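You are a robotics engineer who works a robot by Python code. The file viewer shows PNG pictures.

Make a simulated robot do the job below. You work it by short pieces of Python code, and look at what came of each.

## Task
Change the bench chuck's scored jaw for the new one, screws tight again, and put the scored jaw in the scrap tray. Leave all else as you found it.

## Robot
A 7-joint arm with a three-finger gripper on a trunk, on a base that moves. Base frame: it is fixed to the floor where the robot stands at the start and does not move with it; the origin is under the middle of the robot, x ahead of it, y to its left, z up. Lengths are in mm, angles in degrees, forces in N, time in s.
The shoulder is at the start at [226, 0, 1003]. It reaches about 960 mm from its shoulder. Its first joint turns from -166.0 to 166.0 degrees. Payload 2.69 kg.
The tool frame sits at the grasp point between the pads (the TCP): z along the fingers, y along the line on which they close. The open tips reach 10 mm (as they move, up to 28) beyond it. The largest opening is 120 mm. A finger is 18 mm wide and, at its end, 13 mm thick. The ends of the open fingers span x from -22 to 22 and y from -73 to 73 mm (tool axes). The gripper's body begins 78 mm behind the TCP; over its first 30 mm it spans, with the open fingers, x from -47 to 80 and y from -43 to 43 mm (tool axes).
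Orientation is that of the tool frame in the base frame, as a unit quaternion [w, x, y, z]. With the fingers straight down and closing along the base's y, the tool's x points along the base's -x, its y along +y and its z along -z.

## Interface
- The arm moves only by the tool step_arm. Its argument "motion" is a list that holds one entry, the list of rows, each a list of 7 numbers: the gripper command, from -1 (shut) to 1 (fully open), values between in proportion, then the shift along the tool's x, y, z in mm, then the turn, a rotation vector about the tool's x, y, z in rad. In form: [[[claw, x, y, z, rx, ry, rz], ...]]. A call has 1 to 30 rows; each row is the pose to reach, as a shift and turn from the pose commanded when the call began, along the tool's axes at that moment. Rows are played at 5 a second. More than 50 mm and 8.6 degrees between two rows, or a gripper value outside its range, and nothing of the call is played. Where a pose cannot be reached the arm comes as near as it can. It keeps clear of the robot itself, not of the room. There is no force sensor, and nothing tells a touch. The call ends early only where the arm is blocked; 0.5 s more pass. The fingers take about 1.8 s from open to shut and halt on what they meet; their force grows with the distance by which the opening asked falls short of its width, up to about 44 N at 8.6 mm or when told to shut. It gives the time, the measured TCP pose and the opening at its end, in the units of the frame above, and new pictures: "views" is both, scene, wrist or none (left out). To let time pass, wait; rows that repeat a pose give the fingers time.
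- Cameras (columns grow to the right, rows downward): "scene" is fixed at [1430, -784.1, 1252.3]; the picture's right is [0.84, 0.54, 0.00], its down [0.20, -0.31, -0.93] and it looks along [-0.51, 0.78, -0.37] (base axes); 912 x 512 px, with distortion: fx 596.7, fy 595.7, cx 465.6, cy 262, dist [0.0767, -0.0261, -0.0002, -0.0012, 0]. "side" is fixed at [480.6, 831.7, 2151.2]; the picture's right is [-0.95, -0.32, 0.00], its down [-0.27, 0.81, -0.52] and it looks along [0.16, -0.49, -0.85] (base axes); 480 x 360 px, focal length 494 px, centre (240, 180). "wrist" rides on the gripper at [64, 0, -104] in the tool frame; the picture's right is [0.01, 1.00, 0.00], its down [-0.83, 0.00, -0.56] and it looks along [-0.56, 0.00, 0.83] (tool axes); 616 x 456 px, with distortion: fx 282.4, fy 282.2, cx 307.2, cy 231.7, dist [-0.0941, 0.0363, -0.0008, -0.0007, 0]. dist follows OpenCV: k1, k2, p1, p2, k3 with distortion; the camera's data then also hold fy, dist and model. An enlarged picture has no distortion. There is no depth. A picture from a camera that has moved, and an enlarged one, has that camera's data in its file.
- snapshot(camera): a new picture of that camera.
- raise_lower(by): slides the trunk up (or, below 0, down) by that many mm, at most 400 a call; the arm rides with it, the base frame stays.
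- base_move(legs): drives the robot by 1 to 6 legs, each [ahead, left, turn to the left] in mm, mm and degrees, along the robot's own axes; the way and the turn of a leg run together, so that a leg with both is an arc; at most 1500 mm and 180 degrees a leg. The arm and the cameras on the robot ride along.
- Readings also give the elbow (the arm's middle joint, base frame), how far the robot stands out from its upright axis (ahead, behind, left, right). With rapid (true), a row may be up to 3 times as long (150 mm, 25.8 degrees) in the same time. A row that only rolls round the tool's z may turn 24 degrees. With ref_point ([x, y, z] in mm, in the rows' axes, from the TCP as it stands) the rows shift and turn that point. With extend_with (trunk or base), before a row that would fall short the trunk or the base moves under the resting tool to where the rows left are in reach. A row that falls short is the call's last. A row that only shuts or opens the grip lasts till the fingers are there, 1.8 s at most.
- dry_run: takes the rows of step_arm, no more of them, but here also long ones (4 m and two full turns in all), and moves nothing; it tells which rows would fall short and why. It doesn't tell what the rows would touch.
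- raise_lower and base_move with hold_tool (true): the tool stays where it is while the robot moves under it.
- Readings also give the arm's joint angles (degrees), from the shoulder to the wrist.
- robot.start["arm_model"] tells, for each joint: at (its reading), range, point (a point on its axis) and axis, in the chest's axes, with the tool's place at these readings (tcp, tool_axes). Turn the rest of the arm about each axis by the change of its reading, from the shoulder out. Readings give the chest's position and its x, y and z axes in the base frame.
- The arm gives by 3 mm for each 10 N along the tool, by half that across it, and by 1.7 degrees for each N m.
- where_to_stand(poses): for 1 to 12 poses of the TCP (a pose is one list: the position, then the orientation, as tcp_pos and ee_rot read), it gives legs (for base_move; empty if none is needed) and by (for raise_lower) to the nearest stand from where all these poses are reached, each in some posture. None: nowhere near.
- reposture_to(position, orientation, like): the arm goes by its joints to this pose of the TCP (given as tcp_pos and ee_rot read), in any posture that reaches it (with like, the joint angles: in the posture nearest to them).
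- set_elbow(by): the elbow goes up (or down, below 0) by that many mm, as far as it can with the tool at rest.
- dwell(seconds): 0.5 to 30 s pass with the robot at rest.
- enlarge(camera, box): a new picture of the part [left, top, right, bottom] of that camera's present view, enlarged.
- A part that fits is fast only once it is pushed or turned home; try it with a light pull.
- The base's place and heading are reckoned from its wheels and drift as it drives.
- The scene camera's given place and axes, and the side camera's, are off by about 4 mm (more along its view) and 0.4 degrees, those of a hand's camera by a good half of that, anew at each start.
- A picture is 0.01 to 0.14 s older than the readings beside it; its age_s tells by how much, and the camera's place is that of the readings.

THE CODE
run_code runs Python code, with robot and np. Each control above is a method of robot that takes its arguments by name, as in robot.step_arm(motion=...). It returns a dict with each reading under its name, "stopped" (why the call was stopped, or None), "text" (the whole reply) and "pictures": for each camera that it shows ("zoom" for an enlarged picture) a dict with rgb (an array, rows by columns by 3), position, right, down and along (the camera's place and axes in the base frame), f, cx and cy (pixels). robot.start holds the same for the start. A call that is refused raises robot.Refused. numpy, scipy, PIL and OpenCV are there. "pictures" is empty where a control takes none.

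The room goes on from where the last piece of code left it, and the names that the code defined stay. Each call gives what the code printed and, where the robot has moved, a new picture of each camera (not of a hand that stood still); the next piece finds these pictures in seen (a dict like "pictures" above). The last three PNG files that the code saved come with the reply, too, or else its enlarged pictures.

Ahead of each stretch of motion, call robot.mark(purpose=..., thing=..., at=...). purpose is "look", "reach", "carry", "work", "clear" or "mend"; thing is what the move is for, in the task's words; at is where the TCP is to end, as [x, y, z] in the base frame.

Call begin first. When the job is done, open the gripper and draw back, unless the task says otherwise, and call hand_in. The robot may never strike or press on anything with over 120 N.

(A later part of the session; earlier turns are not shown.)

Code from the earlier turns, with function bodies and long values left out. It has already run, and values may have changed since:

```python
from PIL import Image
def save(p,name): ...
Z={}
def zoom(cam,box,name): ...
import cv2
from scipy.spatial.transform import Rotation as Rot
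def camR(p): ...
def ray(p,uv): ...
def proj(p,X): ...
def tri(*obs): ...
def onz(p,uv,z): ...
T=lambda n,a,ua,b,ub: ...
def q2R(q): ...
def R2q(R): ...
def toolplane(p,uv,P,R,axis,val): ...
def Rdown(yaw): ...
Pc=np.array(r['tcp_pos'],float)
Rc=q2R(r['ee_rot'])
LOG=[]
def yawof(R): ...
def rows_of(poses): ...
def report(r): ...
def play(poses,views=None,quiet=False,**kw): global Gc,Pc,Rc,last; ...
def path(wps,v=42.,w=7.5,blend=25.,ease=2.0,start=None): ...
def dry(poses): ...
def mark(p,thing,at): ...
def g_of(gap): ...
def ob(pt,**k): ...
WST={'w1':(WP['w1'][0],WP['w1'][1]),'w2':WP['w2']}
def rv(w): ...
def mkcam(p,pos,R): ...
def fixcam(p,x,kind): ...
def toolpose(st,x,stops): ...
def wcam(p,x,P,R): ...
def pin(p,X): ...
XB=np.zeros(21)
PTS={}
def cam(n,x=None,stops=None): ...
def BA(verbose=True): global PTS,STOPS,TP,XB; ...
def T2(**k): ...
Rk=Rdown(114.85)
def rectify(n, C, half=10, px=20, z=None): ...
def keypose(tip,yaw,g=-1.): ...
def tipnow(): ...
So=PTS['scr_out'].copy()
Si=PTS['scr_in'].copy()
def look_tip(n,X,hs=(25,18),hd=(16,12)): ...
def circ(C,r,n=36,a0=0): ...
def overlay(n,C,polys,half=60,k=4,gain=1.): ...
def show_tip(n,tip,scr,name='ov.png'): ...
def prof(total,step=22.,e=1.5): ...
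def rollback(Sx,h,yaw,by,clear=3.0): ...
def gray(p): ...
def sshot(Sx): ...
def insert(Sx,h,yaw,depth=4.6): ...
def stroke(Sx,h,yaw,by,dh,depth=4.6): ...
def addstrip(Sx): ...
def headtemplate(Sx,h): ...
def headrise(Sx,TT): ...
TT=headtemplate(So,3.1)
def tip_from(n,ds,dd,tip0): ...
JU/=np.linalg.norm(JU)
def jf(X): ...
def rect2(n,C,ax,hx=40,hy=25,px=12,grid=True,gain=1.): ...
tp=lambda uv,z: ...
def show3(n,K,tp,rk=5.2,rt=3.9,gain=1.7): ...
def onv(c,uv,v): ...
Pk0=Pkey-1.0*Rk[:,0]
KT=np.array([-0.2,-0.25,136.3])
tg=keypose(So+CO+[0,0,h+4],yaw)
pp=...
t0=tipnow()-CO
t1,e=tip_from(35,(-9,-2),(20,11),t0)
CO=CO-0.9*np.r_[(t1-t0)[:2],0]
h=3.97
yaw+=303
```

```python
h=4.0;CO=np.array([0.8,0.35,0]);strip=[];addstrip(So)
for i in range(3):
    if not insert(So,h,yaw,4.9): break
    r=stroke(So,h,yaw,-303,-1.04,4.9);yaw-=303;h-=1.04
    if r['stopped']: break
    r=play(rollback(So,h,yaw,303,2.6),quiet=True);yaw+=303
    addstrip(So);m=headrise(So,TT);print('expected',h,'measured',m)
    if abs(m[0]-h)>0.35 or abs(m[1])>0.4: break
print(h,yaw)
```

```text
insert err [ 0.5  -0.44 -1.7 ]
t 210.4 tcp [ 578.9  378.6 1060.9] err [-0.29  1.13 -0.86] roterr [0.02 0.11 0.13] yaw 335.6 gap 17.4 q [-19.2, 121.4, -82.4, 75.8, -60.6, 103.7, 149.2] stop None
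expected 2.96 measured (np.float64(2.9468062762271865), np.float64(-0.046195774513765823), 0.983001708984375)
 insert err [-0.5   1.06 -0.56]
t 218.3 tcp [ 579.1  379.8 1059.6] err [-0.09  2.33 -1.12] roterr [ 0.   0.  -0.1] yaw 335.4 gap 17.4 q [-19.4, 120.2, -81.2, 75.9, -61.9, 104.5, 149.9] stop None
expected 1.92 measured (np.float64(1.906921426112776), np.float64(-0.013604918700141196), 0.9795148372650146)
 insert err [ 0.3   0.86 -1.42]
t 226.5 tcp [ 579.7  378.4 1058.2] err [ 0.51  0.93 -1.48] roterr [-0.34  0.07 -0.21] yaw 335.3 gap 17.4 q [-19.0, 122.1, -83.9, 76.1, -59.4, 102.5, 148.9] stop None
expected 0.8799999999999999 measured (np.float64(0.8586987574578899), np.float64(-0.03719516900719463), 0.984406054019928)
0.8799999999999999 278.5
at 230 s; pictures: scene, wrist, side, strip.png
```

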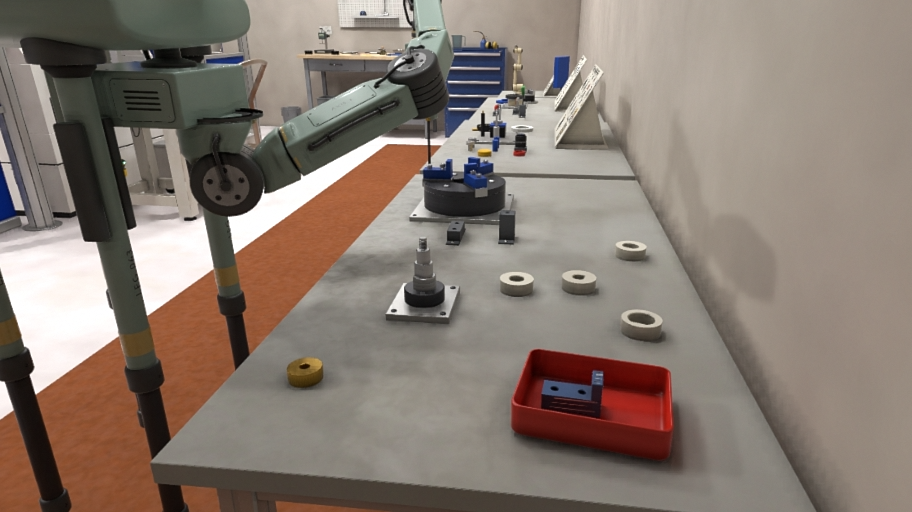

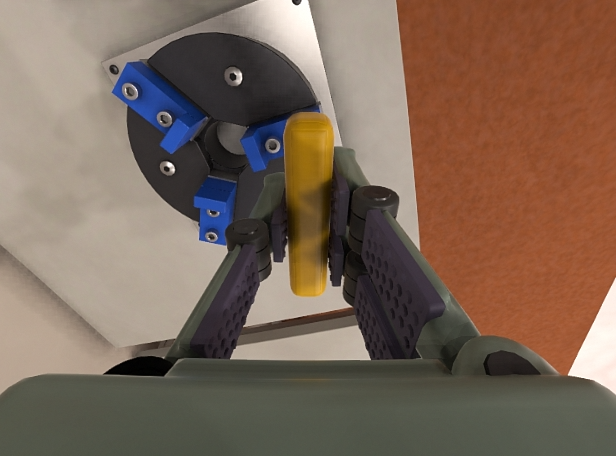

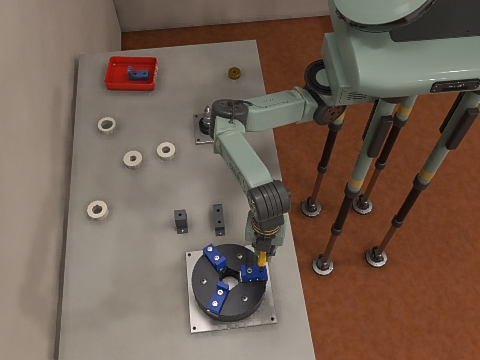

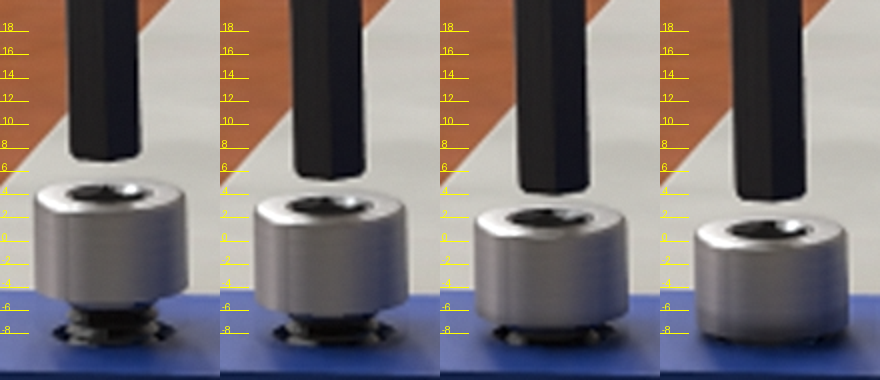

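```python
def handle():
    z=robot.enlarge(camera='wrist',box=[270,105,350,305])['pictures']['zoom'];I=np.asarray(z['rgb']).astype(float)
    c=wcam(z,XB,np.zeros(3),np.eye(3));m=((I[...,0]-I[...,2])>0.55*I[...,0])&(I[...,0]>40)&(I[...,1]>0.5*I[...,0]);out=[]
    for rows in (range(70,100),range(385,412)):
        pts=[]
        for v in rows:
            xs=np.where(m[v,200:420])[0]+200
            pts.append((toolplane(c,(xs.min(),v),np.zeros(3),np.eye(3),2,0)+toolplane(c,(xs.max()+1,v),np.zeros(3),np.eye(3),2,0))/2)
        out.append(np.median(pts,0))
    d=out[0]-out[1];return np.degrees(np.arctan2(d[1],d[0])),(out[0][1]+out[1][1])/2,z
a0,y0,_=handle();print('rest',a0,y0)
def torque_state(r):
    e=np.degrees(Rot.from_matrix(q2R(r['ee_rot'])@Rc.T).as_rotvec());a,y,z=handle()
    print('yaw %.1f give %.2f twist %.2f dy %.2f gap %.1f'%(yaw,e[2],a-a0,y-y0,r['finger_gap']),'err',np.array(r['tcp_pos'])-Pc,'j7',r['joint angles'][6],r['stopped']);return e[2],a-a0,z
if insert(So,h,yaw,4.9):
    r=play([keypose(So+CO+[0,0,h-4.9-0.75*s],yaw-215*s) for s in prof(215,22,2)],quiet=True);yaw-=215;h=0.1
    gv,tw,z=torque_state(r)
    for i in range(6):
        if gv>0.6 or abs(tw)>1.0: break
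        r=play([keypose(So+CO+[0,0,-4.9],yaw-5),keypose(So+CO+[0,0,-4.9],yaw-10)],quiet=True);yaw-=10
        gv,tw,z=torque_state(r)
    save(z,'h.png')
```

```text
rest -0.16890543703436783 0.802375891682731
 insert err [-0.1  -0.44 -0.78]
yaw 63.5 give 0.26 twist 2.22 dy -1.48 gap 17.4 err [-0.63  0.75 -1.73] j7 61.7 None
at 234 s; pictures: scene, wrist, side, h.png
```

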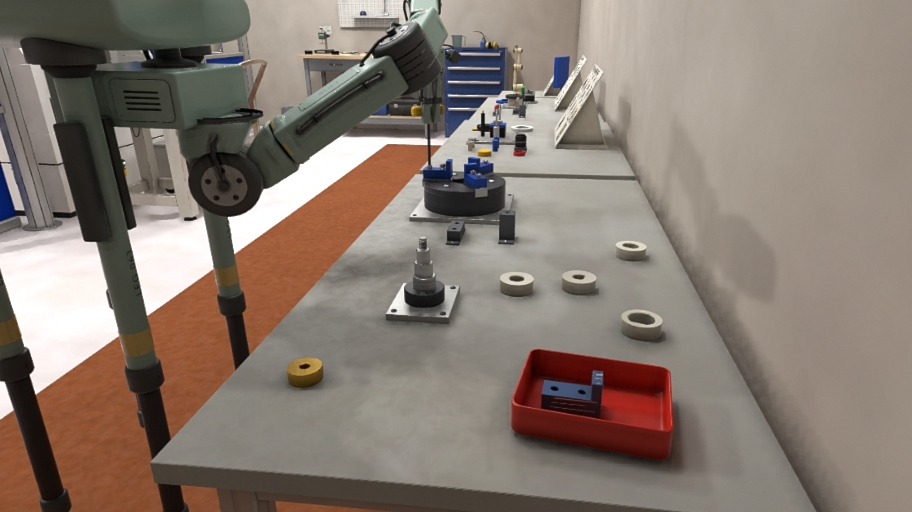

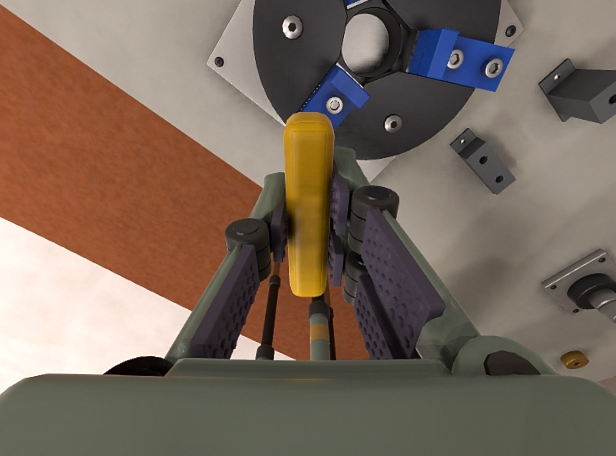

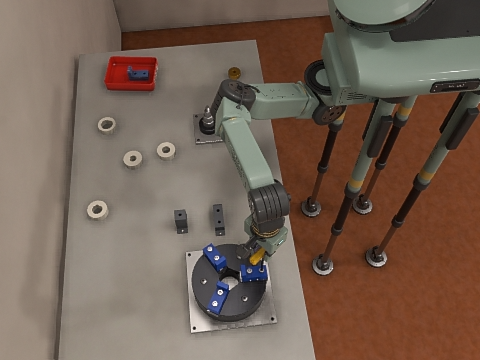

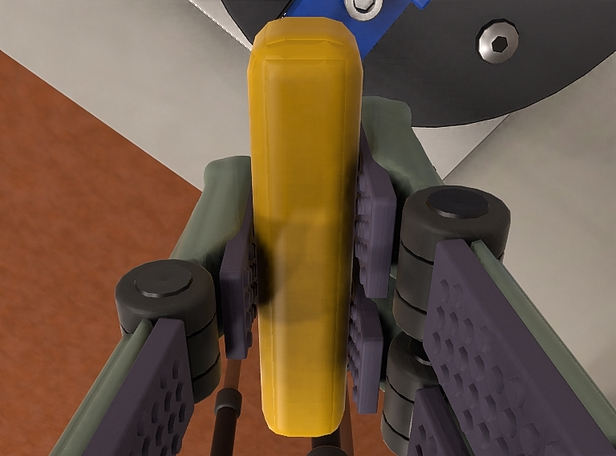

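```python
def handle(z=None):
    z=z or robot.enlarge(camera='wrist',box=[270,105,350,305])['pictures']['zoom'];I=cv2.GaussianBlur(np.asarray(z['rgb']),(3,3),0).astype(float)
    c=wcam(z,XB,np.zeros(3),np.eye(3));m=(I[...,2]<0.5*I[...,0])&(I[...,0]>35)&(I[...,1]>0.6*I[...,0]);out=[]
    for rows in (range(70,100),range(360,385)):
        pts=[]
        for v in rows:
            a=b=304
            while m[v,a-1] and a>200: a-=1
            while m[v,b+1] and b<420: b+=1
            pts.append((toolplane(c,(a,v),np.zeros(3),np.eye(3),2,0)+toolplane(c,(b+1,v),np.zeros(3),np.eye(3),2,0))/2)
        out.append(np.median(pts,0))
    d=out[0]-out[1];return np.degrees(np.arctan2(d[1],d[0])),(out[0][1]+out[1][1])/2,z
print(handle(Z['w34_h'])[:2],handle(Z['w7_h'])[:2],handle(z)[:2])
a0,y0,_=handle(z);gv=tw=0
for i in range(6):
    if gv>0.7 or abs(tw)>1.2: break
    r=play([keypose(So+CO+[0,0,-4.9],yaw-5),keypose(So+CO+[0,0,-4.9],yaw-10)],quiet=True);yaw-=10
    gv,tw,z=torque_state(r)
save(z,'h.png')
```

```text
(np.float64(-0.16126410671573818), np.float64(0.5553660990536715)) (np.float64(-0.27403249033428173), np.float64(0.6894960787231326)) (np.float64(-0.14536169225937098), np.float64(0.6628842542513225))
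yaw 53.5 give -0.11 twist -0.03 dy -0.02 gap 17.4 err [-0.84  0.71 -1.6 ] j7 72.8 None
yaw 43.5 give 0.19 twist 0.00 dy -0.00 gap 17.4 err [-0.63  0.77 -1.7 ] j7 82.0 None
yaw 33.5 give 0.33 twist 0.02 dy 0.01 gap 17.4 err [-0.72  0.82 -1.7 ] j7 91.4 None
yaw 23.5 give 0.27 twist 0.02 dy 0.01 gap 17.4 err [-0.6   0.57 -1.7 ] j7 102.4 None
yaw 13.5 give 0.64 twist 0.03 dy 0.02 gap 17.4 err [-0.37  1.02 -1.7 ] j7 111.4 None
yaw 3.5 give 0.97 twist -0.11 dy 0.02 gap 17.4 err [-0.43  0.96 -1.7 ] j7 122.0 None
at 239 s; pictures: scene, wrist, side, h.png
```

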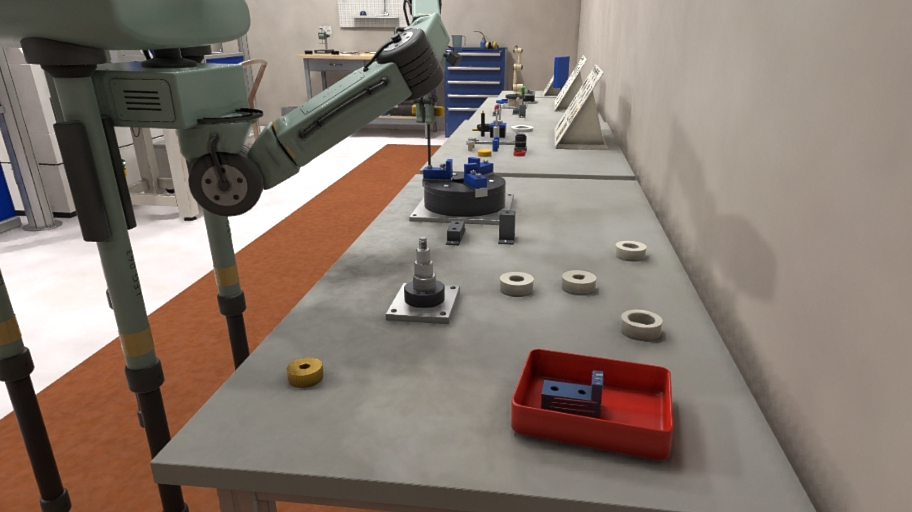

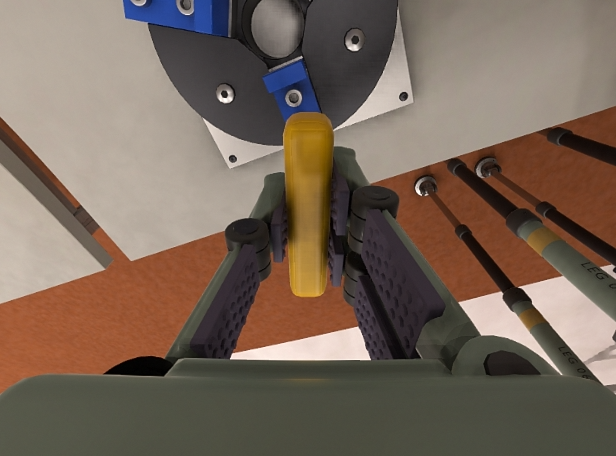

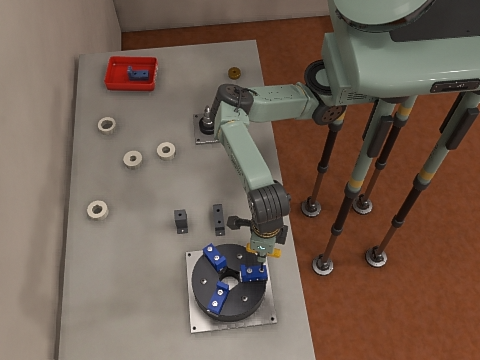

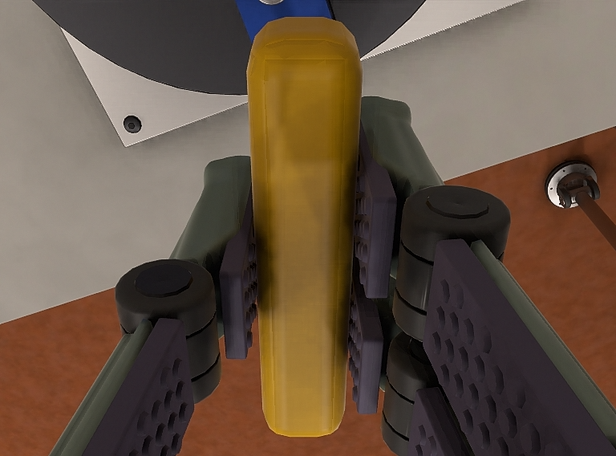

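```python
for i in range(6):
    if gv>2.0 or abs(tw)>1.5 or r['joint angles'][6]>160: break
    r=play([keypose(So+CO+[0,0,-4.9],yaw-3.5),keypose(So+CO+[0,0,-4.9],yaw-7)],quiet=True);yaw-=7
    gv,tw,z=torque_state(r)
save(z,'h.png')
```

```text
yaw -3.5 give 0.75 twist -0.09 dy -0.07 gap 17.4 err [-0.5   1.08 -1.7 ] j7 128.7 None
yaw -10.5 give 0.98 twist -0.19 dy -0.11 gap 17.4 err [-0.47  1.   -1.7 ] j7 135.2 None
yaw -17.5 give 0.95 twist -0.44 dy -0.13 gap 17.4 err [-0.53  1.02 -1.7 ] j7 141.9 None
yaw -24.5 give 0.96 twist -0.59 dy -0.21 gap 18.1 err [-0.59  0.93 -1.7 ] j7 148.6 None
yaw -31.5 give 0.40 twist -0.93 dy -0.19 gap 18.1 err [-0.66  0.84 -1.6 ] j7 155.6 None
yaw -38.5 give 0.22 twist -1.37 dy -0.20 gap 18.5 err [-0.62  0.84 -1.6 ] j7 162.3 None
at 243 s; pictures: scene, wrist, side, h.png
```

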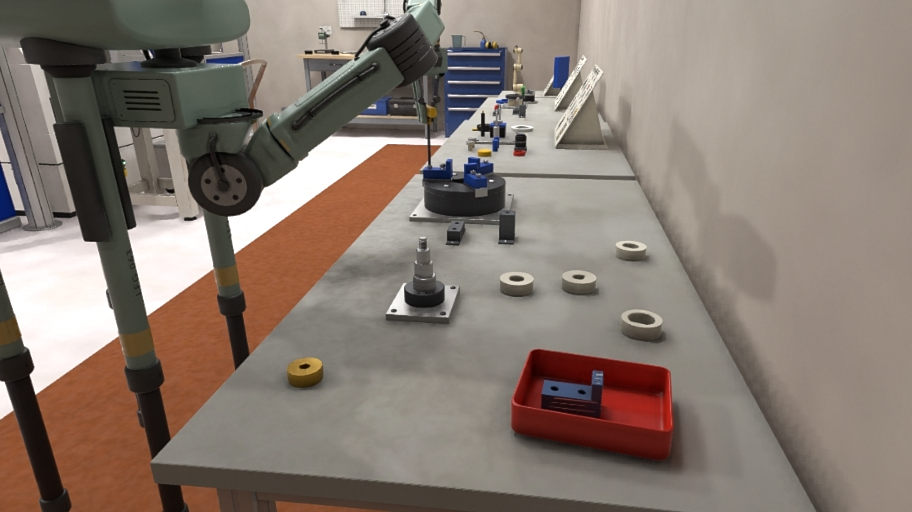

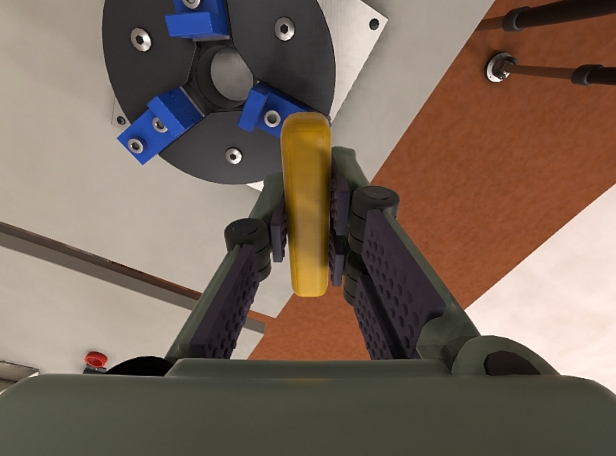

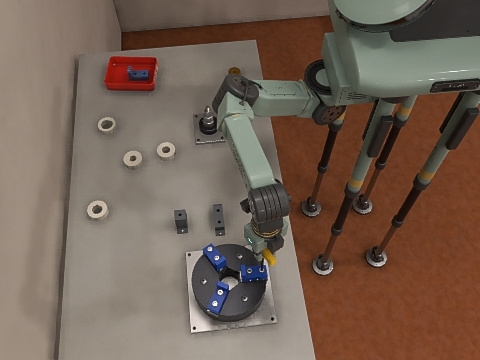

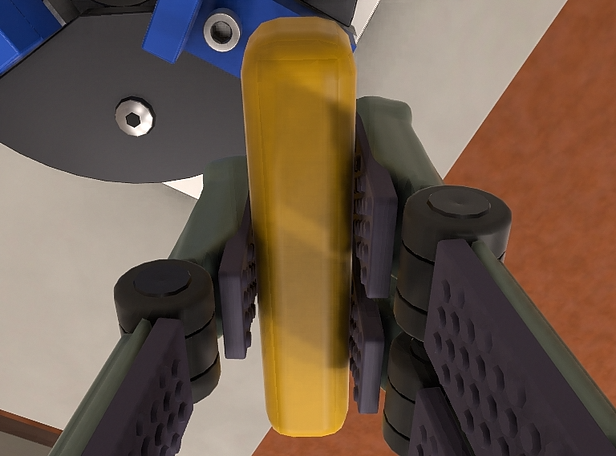

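```python
WST['w38']=(Pc.copy(),Rc.copy())
zoom('side',[228,244,258,268],'d38_a');zoom('side',[230,286,260,310],'d38_b')
zoom('wrist',[215,5,315,175],'w38_a')
z=sshot(So);Z['s38_t']=z
def shift(a,b,box,m=14):
    x0,y0,x1,y1=box;A=gray(a);B=gray(b)
    mm=cv2.matchTemplate(B[y0-m:y1+m,x0-m:x1+m],A[y0:y1,x0:x1],cv2.TM_CCOEFF_NORMED);_,sc,_,(i,j)=cv2.minMaxLoc(mm)
    sub=lambda a,b,c_:0.5*(a-c_)/(a-2*b+c_)
    return i-m+sub(*mm[j,i-1:i+2]),j-m+sub(*mm[j-1:j+2,i]),sc
print('orig->now',shift(Z['s6_t'],z,(418,246,508,290)),'orig->288deg',shift(Z['s6_t'],Z['s8_t'],(418,246,508,290)),'px/mm 5.83')
Image.fromarray(np.hstack([cv2.resize(np.asarray(p['rgb'])[225:335,405:520],None,fx=4,fy=4,interpolation=cv2.INTER_CUBIC) for p in (Z['s6_t'],z)])).save('cmp.png')
Image.fromarray(np.hstack([Z['d38_a']['rgb'],Z['d38_b']['rgb']])).save('dd.png');Image.fromarray(Z['w38_a']['rgb']).save('w38_a.png')
```

```text
d38_a (360, 480, 3) 7418.2 195.0 -960.0
d38_b (360, 480, 3) 7418.2 165.0 -1590.0
w38_a (456, 616, 3) 707.1 419.0 598.1
orig->now (np.float32(-0.29759604), np.float32(0.13808581), 0.9882079362869263) orig->288deg (np.float32(-0.48759702), np.float32(-5.640644), 0.967819333076477) px/mm 5.83
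at 243 s; pictures: cmp.png, dd.png, w38_a.png
```

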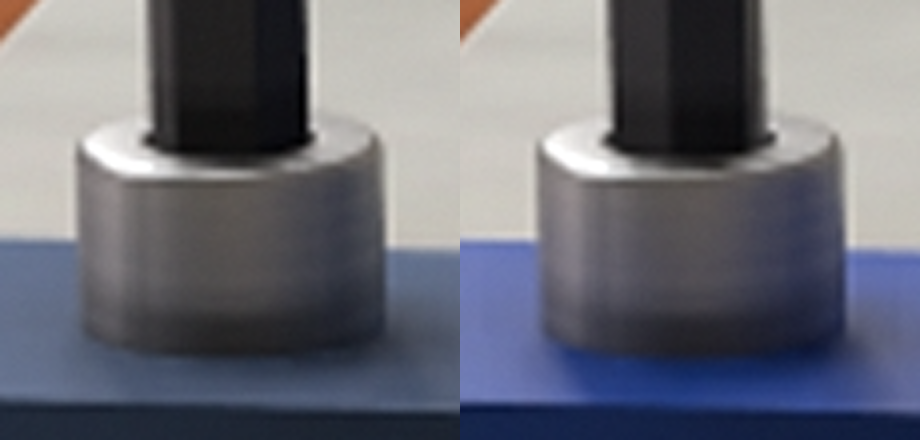

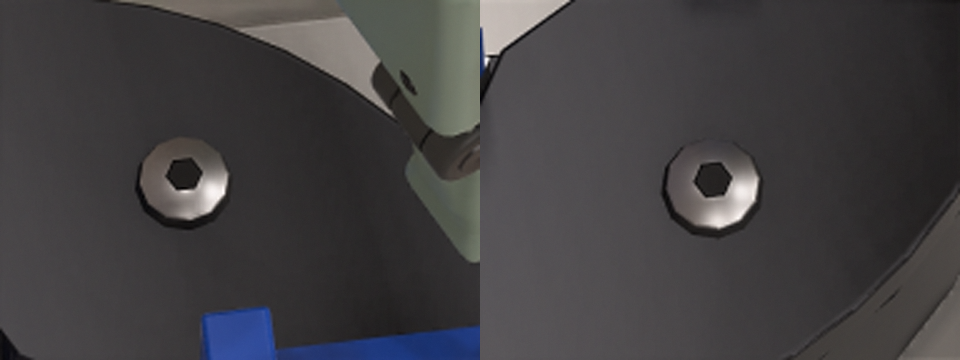

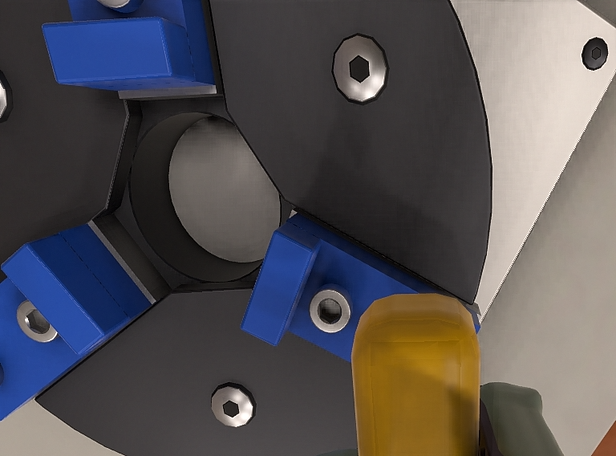

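```python
zb=PTS['button'][2]
BA_=onz(cam('d38_a'),(184.5,174),zb);BB_=onz(cam('d38_b'),(233,180),zb)
ang=lambda a,b:np.degrees(np.arctan2((b-a)[1],(b-a)[0]))
print(BA_,BB_,PTS['button'],ang(BA_,BB_),np.linalg.norm(BA_-BB_))
c=cam('w38_a');a=onz(c,(359.5,68),zb);b=onz(c,(231,409),zb);print('now',a,b,'true-cmd yaw',ang(BA_,BB_)-ang(a,b),np.linalg.norm(a-b))
c=cam('w21_s');a=onz(c,(574,92),zb);b=onz(c,(40.5,86),zb);print('w21 free',a,b,ang(BA_,BB_)-ang(a,b),np.linalg.norm(a-b))
for Pq,Rq,rr in LOG[-13:]: print(rr['time_s'],round(yawof(Rq),1),np.degrees(Rot.from_matrix(q2R(rr['ee_rot'])@Rq.T).as_rotvec()),rr['joint angles'],rr['finger_gap'])
```

```text
[650.17 345.63 896.22] [600.85 452.89 896.22] [650.3  345.68 896.22] 114.6958883695425 118.04972108817199
now [650.08 345.19 896.22] [601.26 452.99 896.22] true-cmd yaw 0.33126222595888066 118.34424127047917
w21 free [650.21 344.45 896.22] [601.33 451.57 896.22] 0.16796889075720856 117.75138394210701
234.1 63.5 [0.   0.   0.26] [-19.3, 120.1, -81.3, 76.3, -62.0, 104.2, 61.7] 17.4
234.9 53.5 [ 0.21 -0.15 -0.11] [-19.6, 118.5, -79.4, 76.3, -63.9, 105.6, 72.8] 17.4
235.6 43.5 [ 0.04 -0.11  0.19] [-19.4, 119.5, -80.5, 76.3, -62.7, 104.7, 82.0] 17.4
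236.5 33.5 [ 0.14 -0.08  0.33] [-19.3, 120.6, -81.9, 76.3, -61.5, 103.9, 91.4] 17.4
237.3 23.5 [ 0.14 -0.09  0.27] [-19.4, 118.7, -79.5, 76.5, -63.7, 105.4, 102.4] 17.4
238.2 13.5 [0.   0.   0.64] [-19.3, 119.7, -80.9, 76.2, -62.4, 104.6, 111.4] 17.4
239.0 3.5 [0.   0.   0.97] [-19.7, 118.0, -78.8, 76.3, -64.4, 106.1, 122.0] 17.4
239.8 356.5 [-0.12 -0.11  0.75] [-19.7, 118.8, -79.9, 76.1, -63.5, 105.5, 128.7] 17.4
240.4 349.5 [-0.11  0.01  0.98] [-19.5, 119.5, -80.7, 76.1, -62.6, 104.8, 135.2] 17.4
241.2 342.5 [-0.13 -0.1   0.95] [-19.4, 120.3, -81.7, 76.1, -61.7, 104.1, 141.9] 17.4
241.9 335.5 [-0.02 -0.11  0.96] [-19.2, 121.1, -82.6, 76.3, -60.8, 103.4, 148.6] 18.1
242.6 328.5 [-0.03 -0.11  0.4 ] [-19.1, 122.0, -83.6, 76.3, -59.8, 102.6, 155.6] 18.1
243.3 321.5 [0.   0.   0.22] [-18.9, 122.8, -84.6, 76.3, -58.8, 101.9, 162.3] 18.5
at 243 s; pictures: none, as the robot has not moved
```

```python
r=play([keypose(So+CO+[0,0,-4.9],yaw+2),keypose(So+CO+[0,0,-4.9],yaw+4)],quiet=True);yaw+=4
gv,tw,z=torque_state(r);save(z,'h.png')
```

```text
yaw -34.5 give -0.41 twist -0.37 dy -0.01 gap 17.2 err [-0.14  0.94 -1.6 ] j7 159.4 None
at 245 s; pictures: scene, wrist, side, h.png
```

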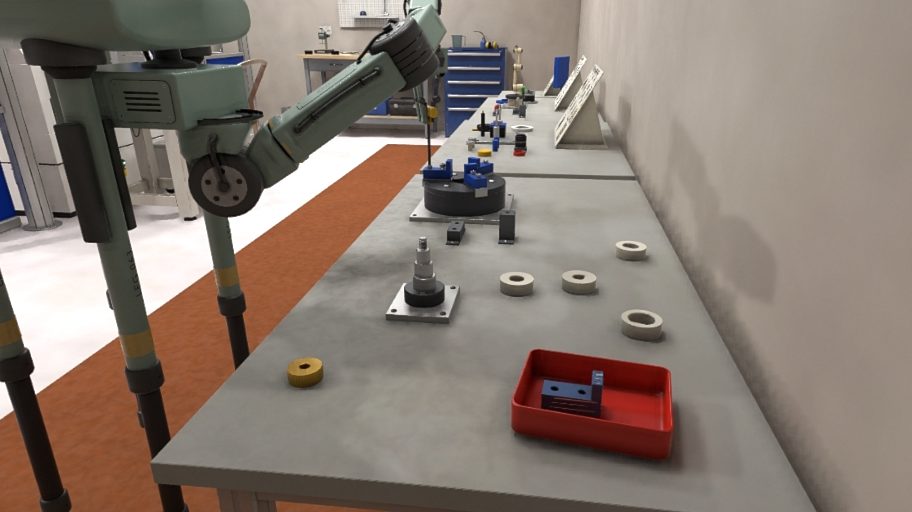

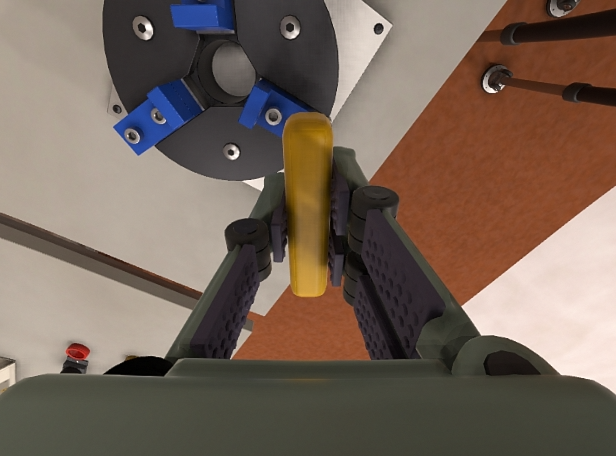

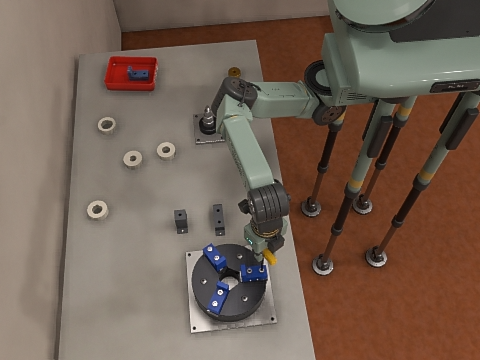

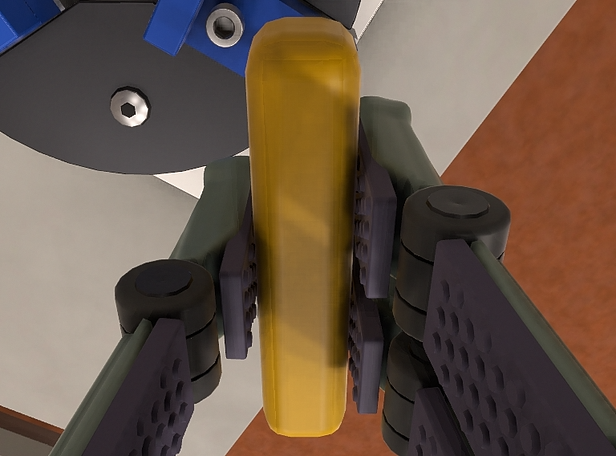

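```python
h=5.0;y0_=yaw+1.5;y1_=290.5
ps=[keypose(So+CO+[0,0,-2],y0_),keypose(So+CO+[0,0,4],y0_)]
CO=np.array([0.7,0.1,0])
A_=So+[0,0,4];B_=Si+[0,0,h+3.2]
def tipat(s): 
    X=A_+(B_-A_)*s;X[2]=A_[2]+(B_[2]-A_[2])*min(1,s*2.5);return X
mark('carry','hex key',keypose(B_+CO,y1_)[0])
try:
    r=play(ps+[keypose(tipat(s)+CO,y0_+(y1_-y0_)*s) for s in prof(y1_-y0_,23,1.2)])
except robot.Refused as e:
    print('refused',e)
    ps+=[keypose(tipat(s)+CO,y0_+8*(k+1)) for k,s in enumerate([.2,.55,.87,1.])]
    r=play(ps+[keypose(B_+CO,y0_+32+(y1_-y0_-32)*s) for s in prof(y1_-y0_-32,23.5,1.2)])
yaw=y1_
look_tip(39,Si+[0,0,h])
zoom('wrist',[315,100,375,160],'w39_s')
Image.fromarray(rect2('w39_s',So,np.array([1.,0,0]),10,10,22,grid=False,gain=1.3)).save('rect.png')
show_tip(39,B_,Si+[0,0,h]);print(handle()[:2],headrise(So,TT),headrise(Si,TT))
```

```text
refused row 4 steps farther than a row can; nothing moved
t 249.2 tcp [ 608.2  392.1 1072. ] err [0.28 1.39 0.13] roterr [-0.09  0.07 -0.14] yaw 290.4 gap 17.2 q [-22.5, 111.2, -69.7, 69.7, -75.3, 115.5, -167.1] stop None
s39_t (514, 912, 3) 8541.3 792.4 1658.7
d39_t (360, 480, 3) 7418.2 90.0 -1185.0
w39_s (456, 616, 3) 2051.6 27.0 980.0
(np.float64(-0.3528875709261366), np.float64(0.6599270281687928)) (np.float64(-0.003557731687138516), np.float64(0.022786644068687318), 0.8838549852371216) (np.float64(5.045759052692153), np.float64(-0.14421166486169976), 0.9463070034980774)
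at 249 s; pictures: scene, wrist, side, w39_s.png, rect.png, ov.png
```

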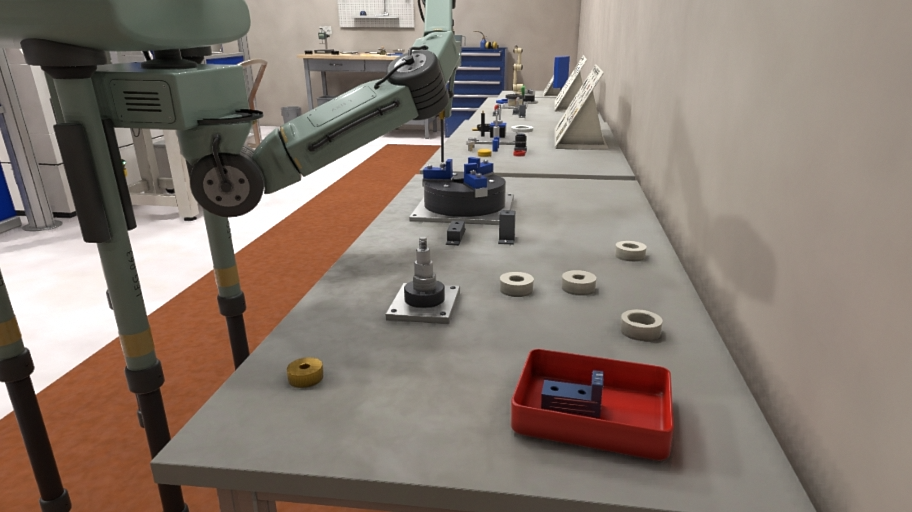

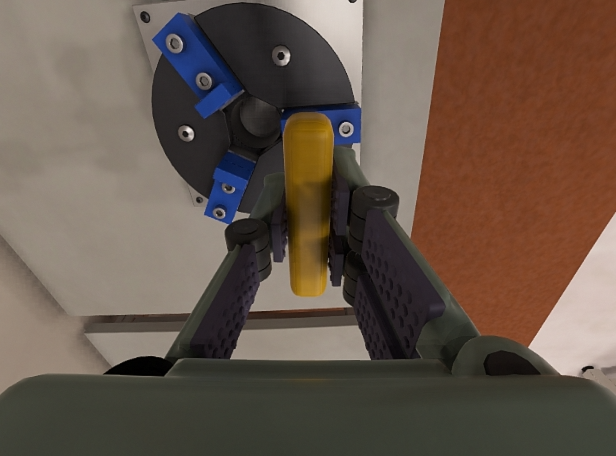

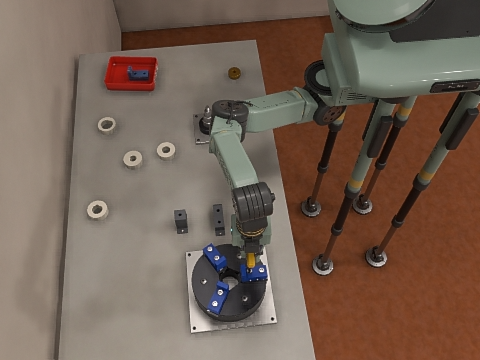

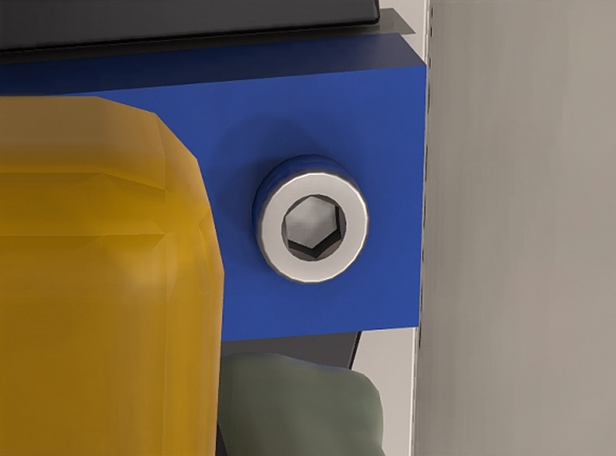

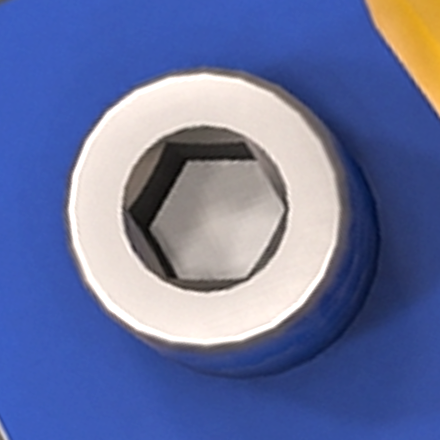

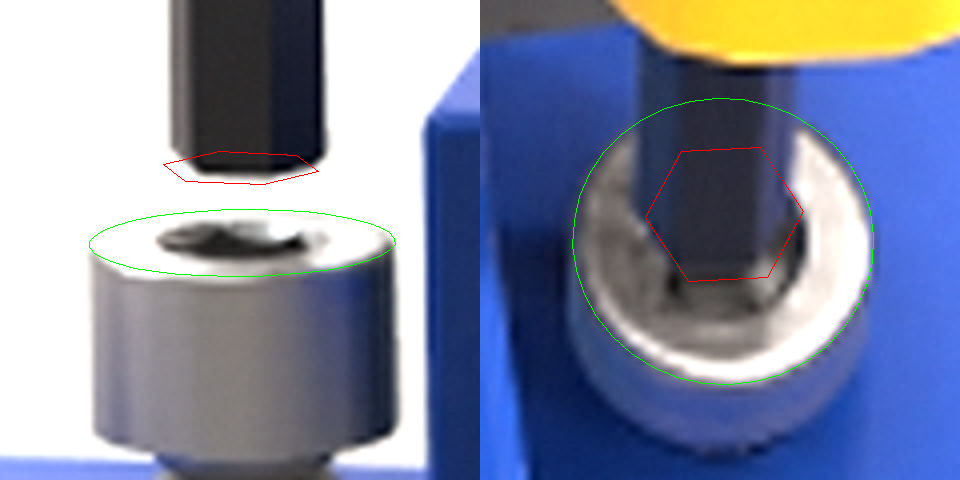

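```python
t1,e=tip_from(39,(7,-6),(-11,-4),B_);print(t1-B_,e)
CO=CO-np.r_[(t1-B_)[:2],0]-0.1*JU;print(CO)
mark('work','inner jaw screw',keypose(Si+CO+[0,0,-4.9],yaw)[0])
strip=[];addstrip(Si);h=5.04
for i in range(4):
    dep=5.6 if i==0 else 4.9
    if not insert(Si,h,yaw,dep): print('not in');break
    r=stroke(Si,h,yaw,-303,-1.04,dep);yaw-=303;h-=1.04
    if r['stopped']: break
    r=play(rollback(Si,h,yaw,303,2.6),quiet=True);yaw+=303
    addstrip(Si);m=headrise(Si,TT);print('expected',h,'measured',m)
    if r['stopped'] or abs(m[0]-h)>0.3 or abs(m[1])>0.4: break
print(h,yaw)
```

```text
[0.42 0.04 0.29] [0.07 0.07]
[0.19 0.02 0.  ]
 insert err [ 0.39  0.77 -0.31]
t 253.3 tcp [ 608.2  393.1 1062.5] err [0.49 2.49 0.43] roterr [ 0.01  0.11 -0.02] yaw 347.5 gap 17.2 q [-19.2, 119.8, -82.4, 71.5, -63.2, 105.4, 133.0] stop None
expected 4.0 measured (np.float64(4.011057132501896), np.float64(-0.15220209817084787), 0.9197278618812561)
 insert err [ 0.49  1.67 -1.07]
t 261.5 tcp [ 608.4  391.2 1061.6] err [ 0.69  0.59 -0.13] roterr [ 0.22 -0.14  0.1 ] yaw 347.6 gap 17.2 q [-19.2, 119.4, -81.8, 71.9, -63.8, 105.6, 133.1] stop None
expected 2.96 measured (np.float64(2.9653978222115227), np.float64(-0.08552849503277583), 0.9193930625915527)
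 insert err [-0.01  1.77 -0.03]
t 269.4 tcp [ 608.   391.7 1059.7] err [ 0.29  1.09 -0.99] roterr [ 0.11 -0.01 -0.02] yaw 347.5 gap 17.2 q [-19.3, 119.0, -81.4, 71.7, -64.2, 106.1, 133.4] stop None
expected 1.92 measured (np.float64(1.9362990235666033), np.float64(-0.05634192508177783), 0.915695071220398)
 insert err [ 0.49  0.77 -0.89]
t 277.5 tcp [ 609.3  391.3 1060. ] err [1.59 0.69 0.35] roterr [ 0.13  0.1  -0.02] yaw 347.5 gap 17.2 q [-18.8, 119.6, -82.6, 72.3, -63.1, 104.7, 133.0] stop None
expected 0.8799999999999999 measured (np.float64(0.8827419052074152), np.float64(-0.12361111705351557), 0.9124660491943359)
0.8799999999999999 290.5
at 281 s; pictures: scene, wrist, side, strip.png
```

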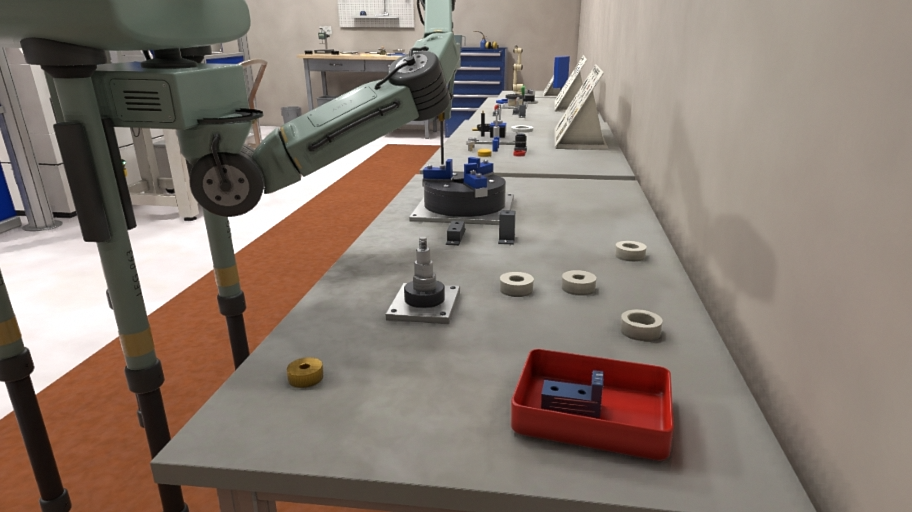

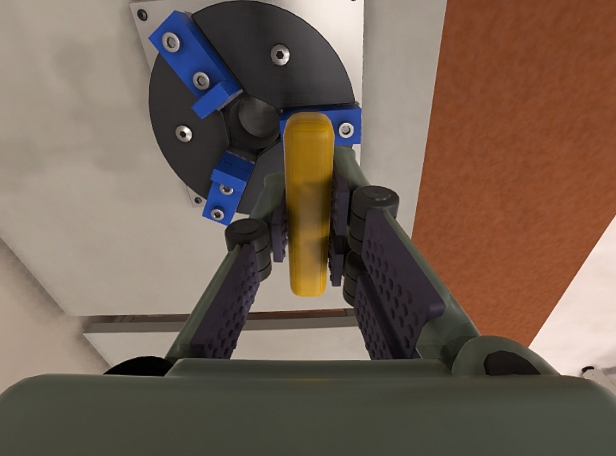

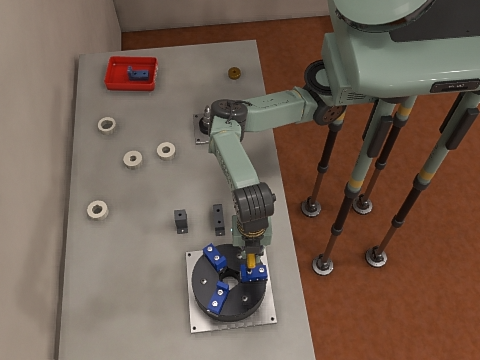

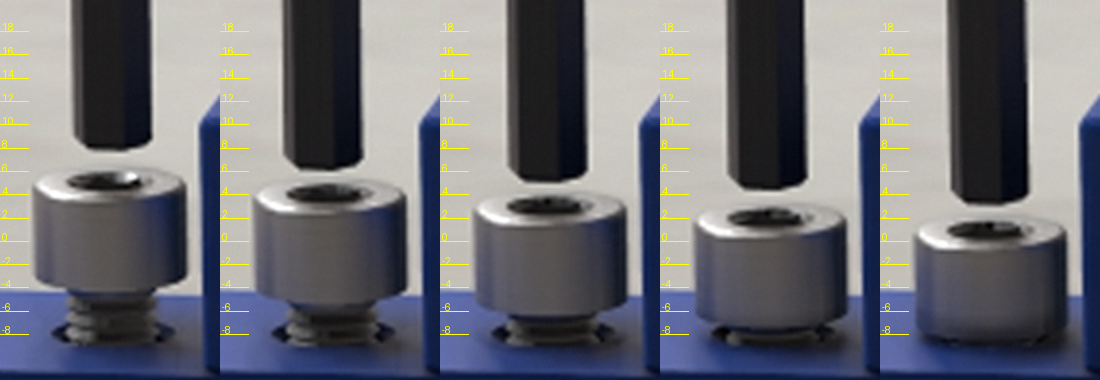

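```python
print('rest',handle()[0]-a0)
if insert(Si,h,yaw,4.9):
    angs=[7,25]+list(np.linspace(47,223,9))+[241,255,266,275,283,290,296,301]
    r=play([keypose(Si+CO+[0,0,max(0,h-a/288)-4.9],yaw-a) for a in angs],quiet=True);yaw-=301;h=0
    gv,tw,z=torque_state(r)
    for i in range(5):
        if tw<-1.15 or r['finger_gap']>18.45 or r['joint angles'][6]>161 or r['stopped']: break
        r=play([keypose(Si+CO+[0,0,-4.9],yaw-3.5),keypose(Si+CO+[0,0,-4.9],yaw-7)],quiet=True);yaw-=7
        gv,tw,z=torque_state(r)
    save(z,'h.png')
```

```text
rest 0.09463485502275334
 insert err [ 0.19  0.87 -0.75]
yaw -10.5 give 1.32 twist -0.51 dy -0.17 gap 17.2 err [ 0.98  1.48 -1.27] j7 130.1 None
yaw -17.5 give 1.52 twist -0.66 dy -0.25 gap 18.1 err [ 0.81  1.5  -1.27] j7 136.6 None
yaw -24.5 give 1.66 twist -1.05 dy -0.25 gap 18.1 err [ 0.95  1.41 -1.27] j7 143.1 None
yaw -31.5 give 2.07 twist -1.44 dy -0.24 gap 18.5 err [ 0.99  1.42 -1.27] j7 149.4 None
at 289 s; pictures: scene, wrist, side, h.png
```

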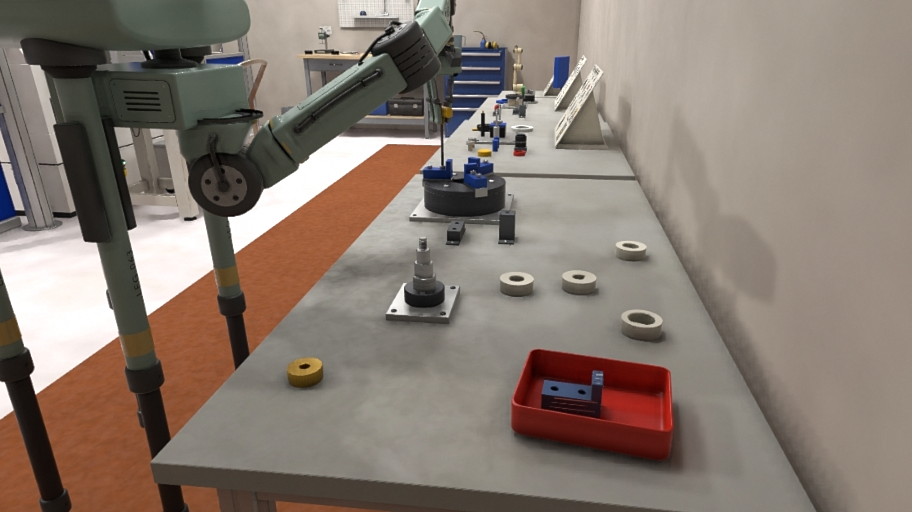

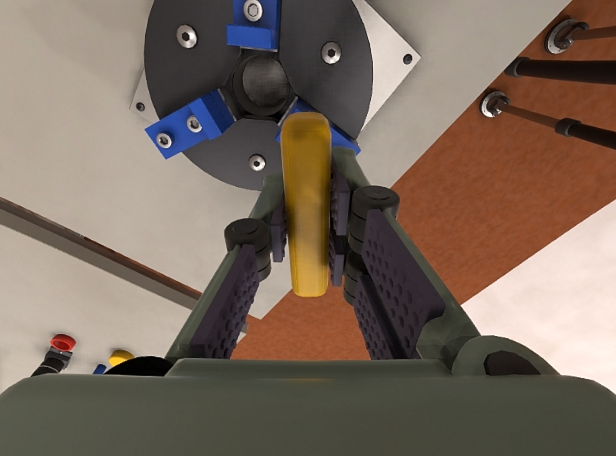

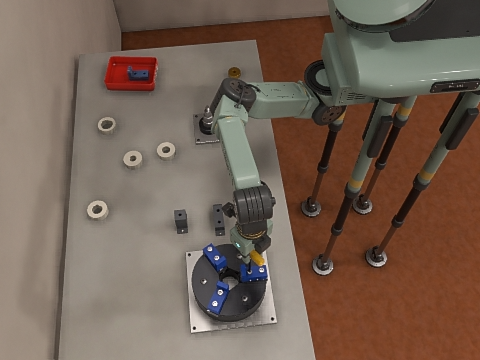

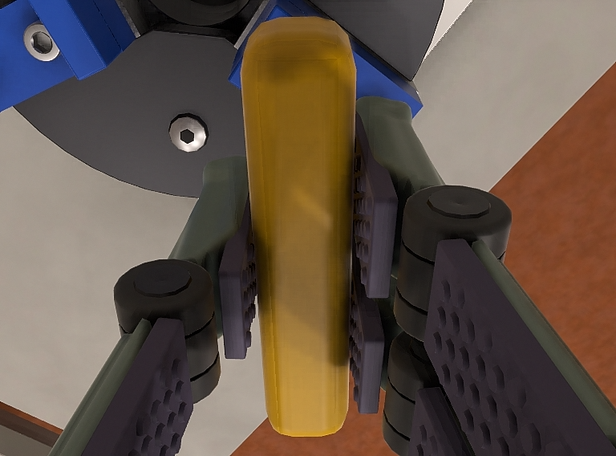

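```python
for i in range(2):
    r=play([keypose(Si+CO+[0,0,-4.9],yaw-4.5),keypose(Si+CO+[0,0,-4.9],yaw-9)],quiet=True);yaw-=9
    gv,tw,z=torque_state(r)
    if tw<-4 or r['stopped']: break
save(z,'h.png')
```

```text
yaw -40.5 give 2.07 twist -1.98 dy -0.31 gap 18.5 err [ 0.84  1.42 -1.27] j7 157.9 None
yaw -49.5 give 2.83 twist -3.01 dy -0.54 gap 19.1 err [ 0.79  1.31 -1.27] j7 165.9 None
at 290 s; pictures: scene, wrist, side, h.png
```

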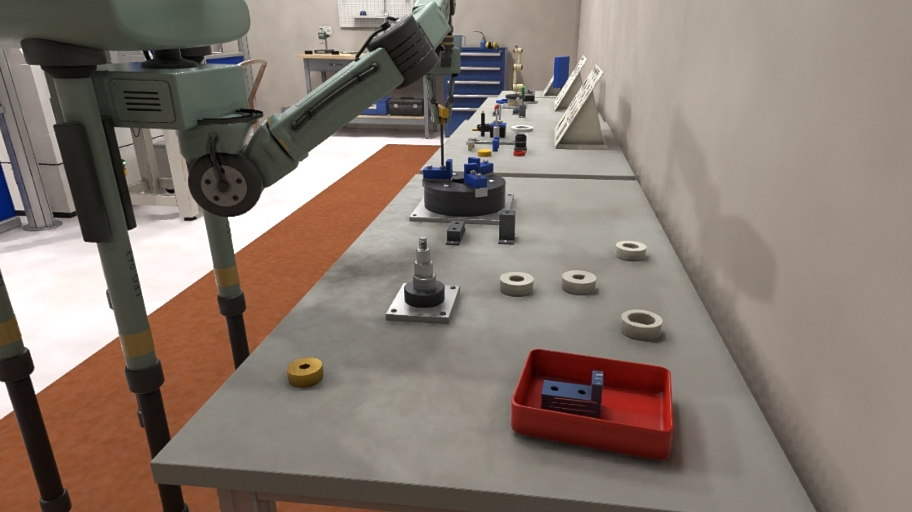

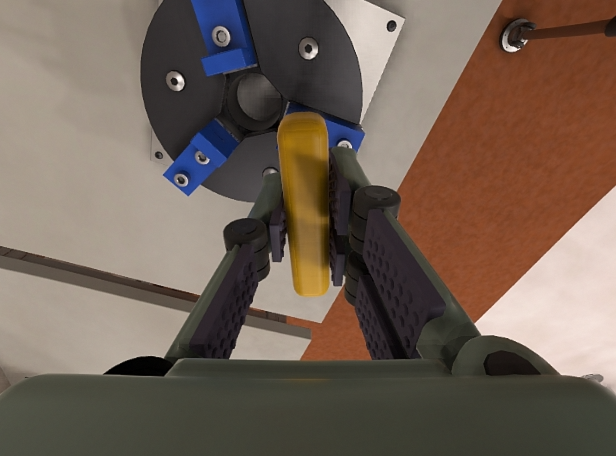

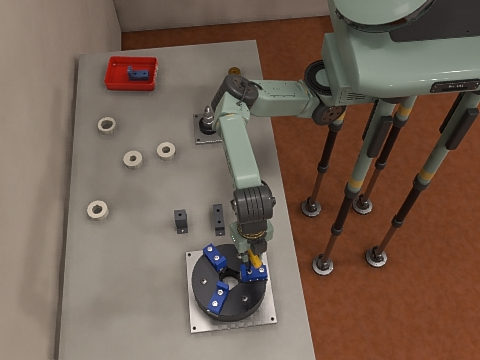

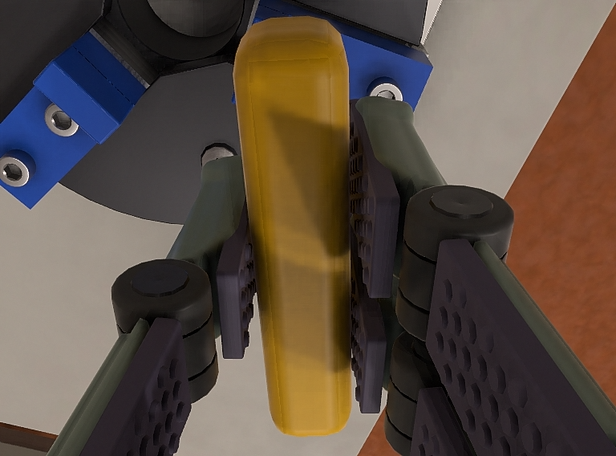

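```python
r=play([keypose(Si+CO+[0,0,-4.9],yaw+4),keypose(Si+CO+[0,0,-4.9],yaw+8.5),keypose(Si+CO+[0,0,-2],yaw+9),keypose(Si+CO+[0,0,4],yaw+9)],quiet=True);yaw+=9
CO=np.array([0.6,0.5,0]);y1_=30.
tg=keypose(So+CO+[0,0,3.2],y1_)
mark('carry','hex key',tg[0])
r=play(path([tg],w=8.5,ease=1.2));yaw=y1_
look_tip(40,So)
show_tip(40,So+[0,0,3.2],So);print(handle()[0]-a0,headrise(Si,TT))
```

```text
t 293.7 tcp [ 579.4  377.3 1066.3] err [ 0.19 -0.51 -0.6 ] roterr [ 0.25 -0.05 -0.09] yaw 29.9 gap 17.7 q [-20.4, 116.9, -76.3, 75.2, -66.3, 108.6, 96.8] stop None
s40_t (514, 912, 3) 8541.3 977.8 1643.6
d40_t (360, 480, 3) 7418.2 -90.0 -1170.0
-0.35837411957173937 (np.float64(0.0141506659683117), np.float64(0.04500658453004272), 0.8603032827377319)
at 294 s; pictures: scene, wrist, side, s40_t.png, d40_t.png, ov.png
```

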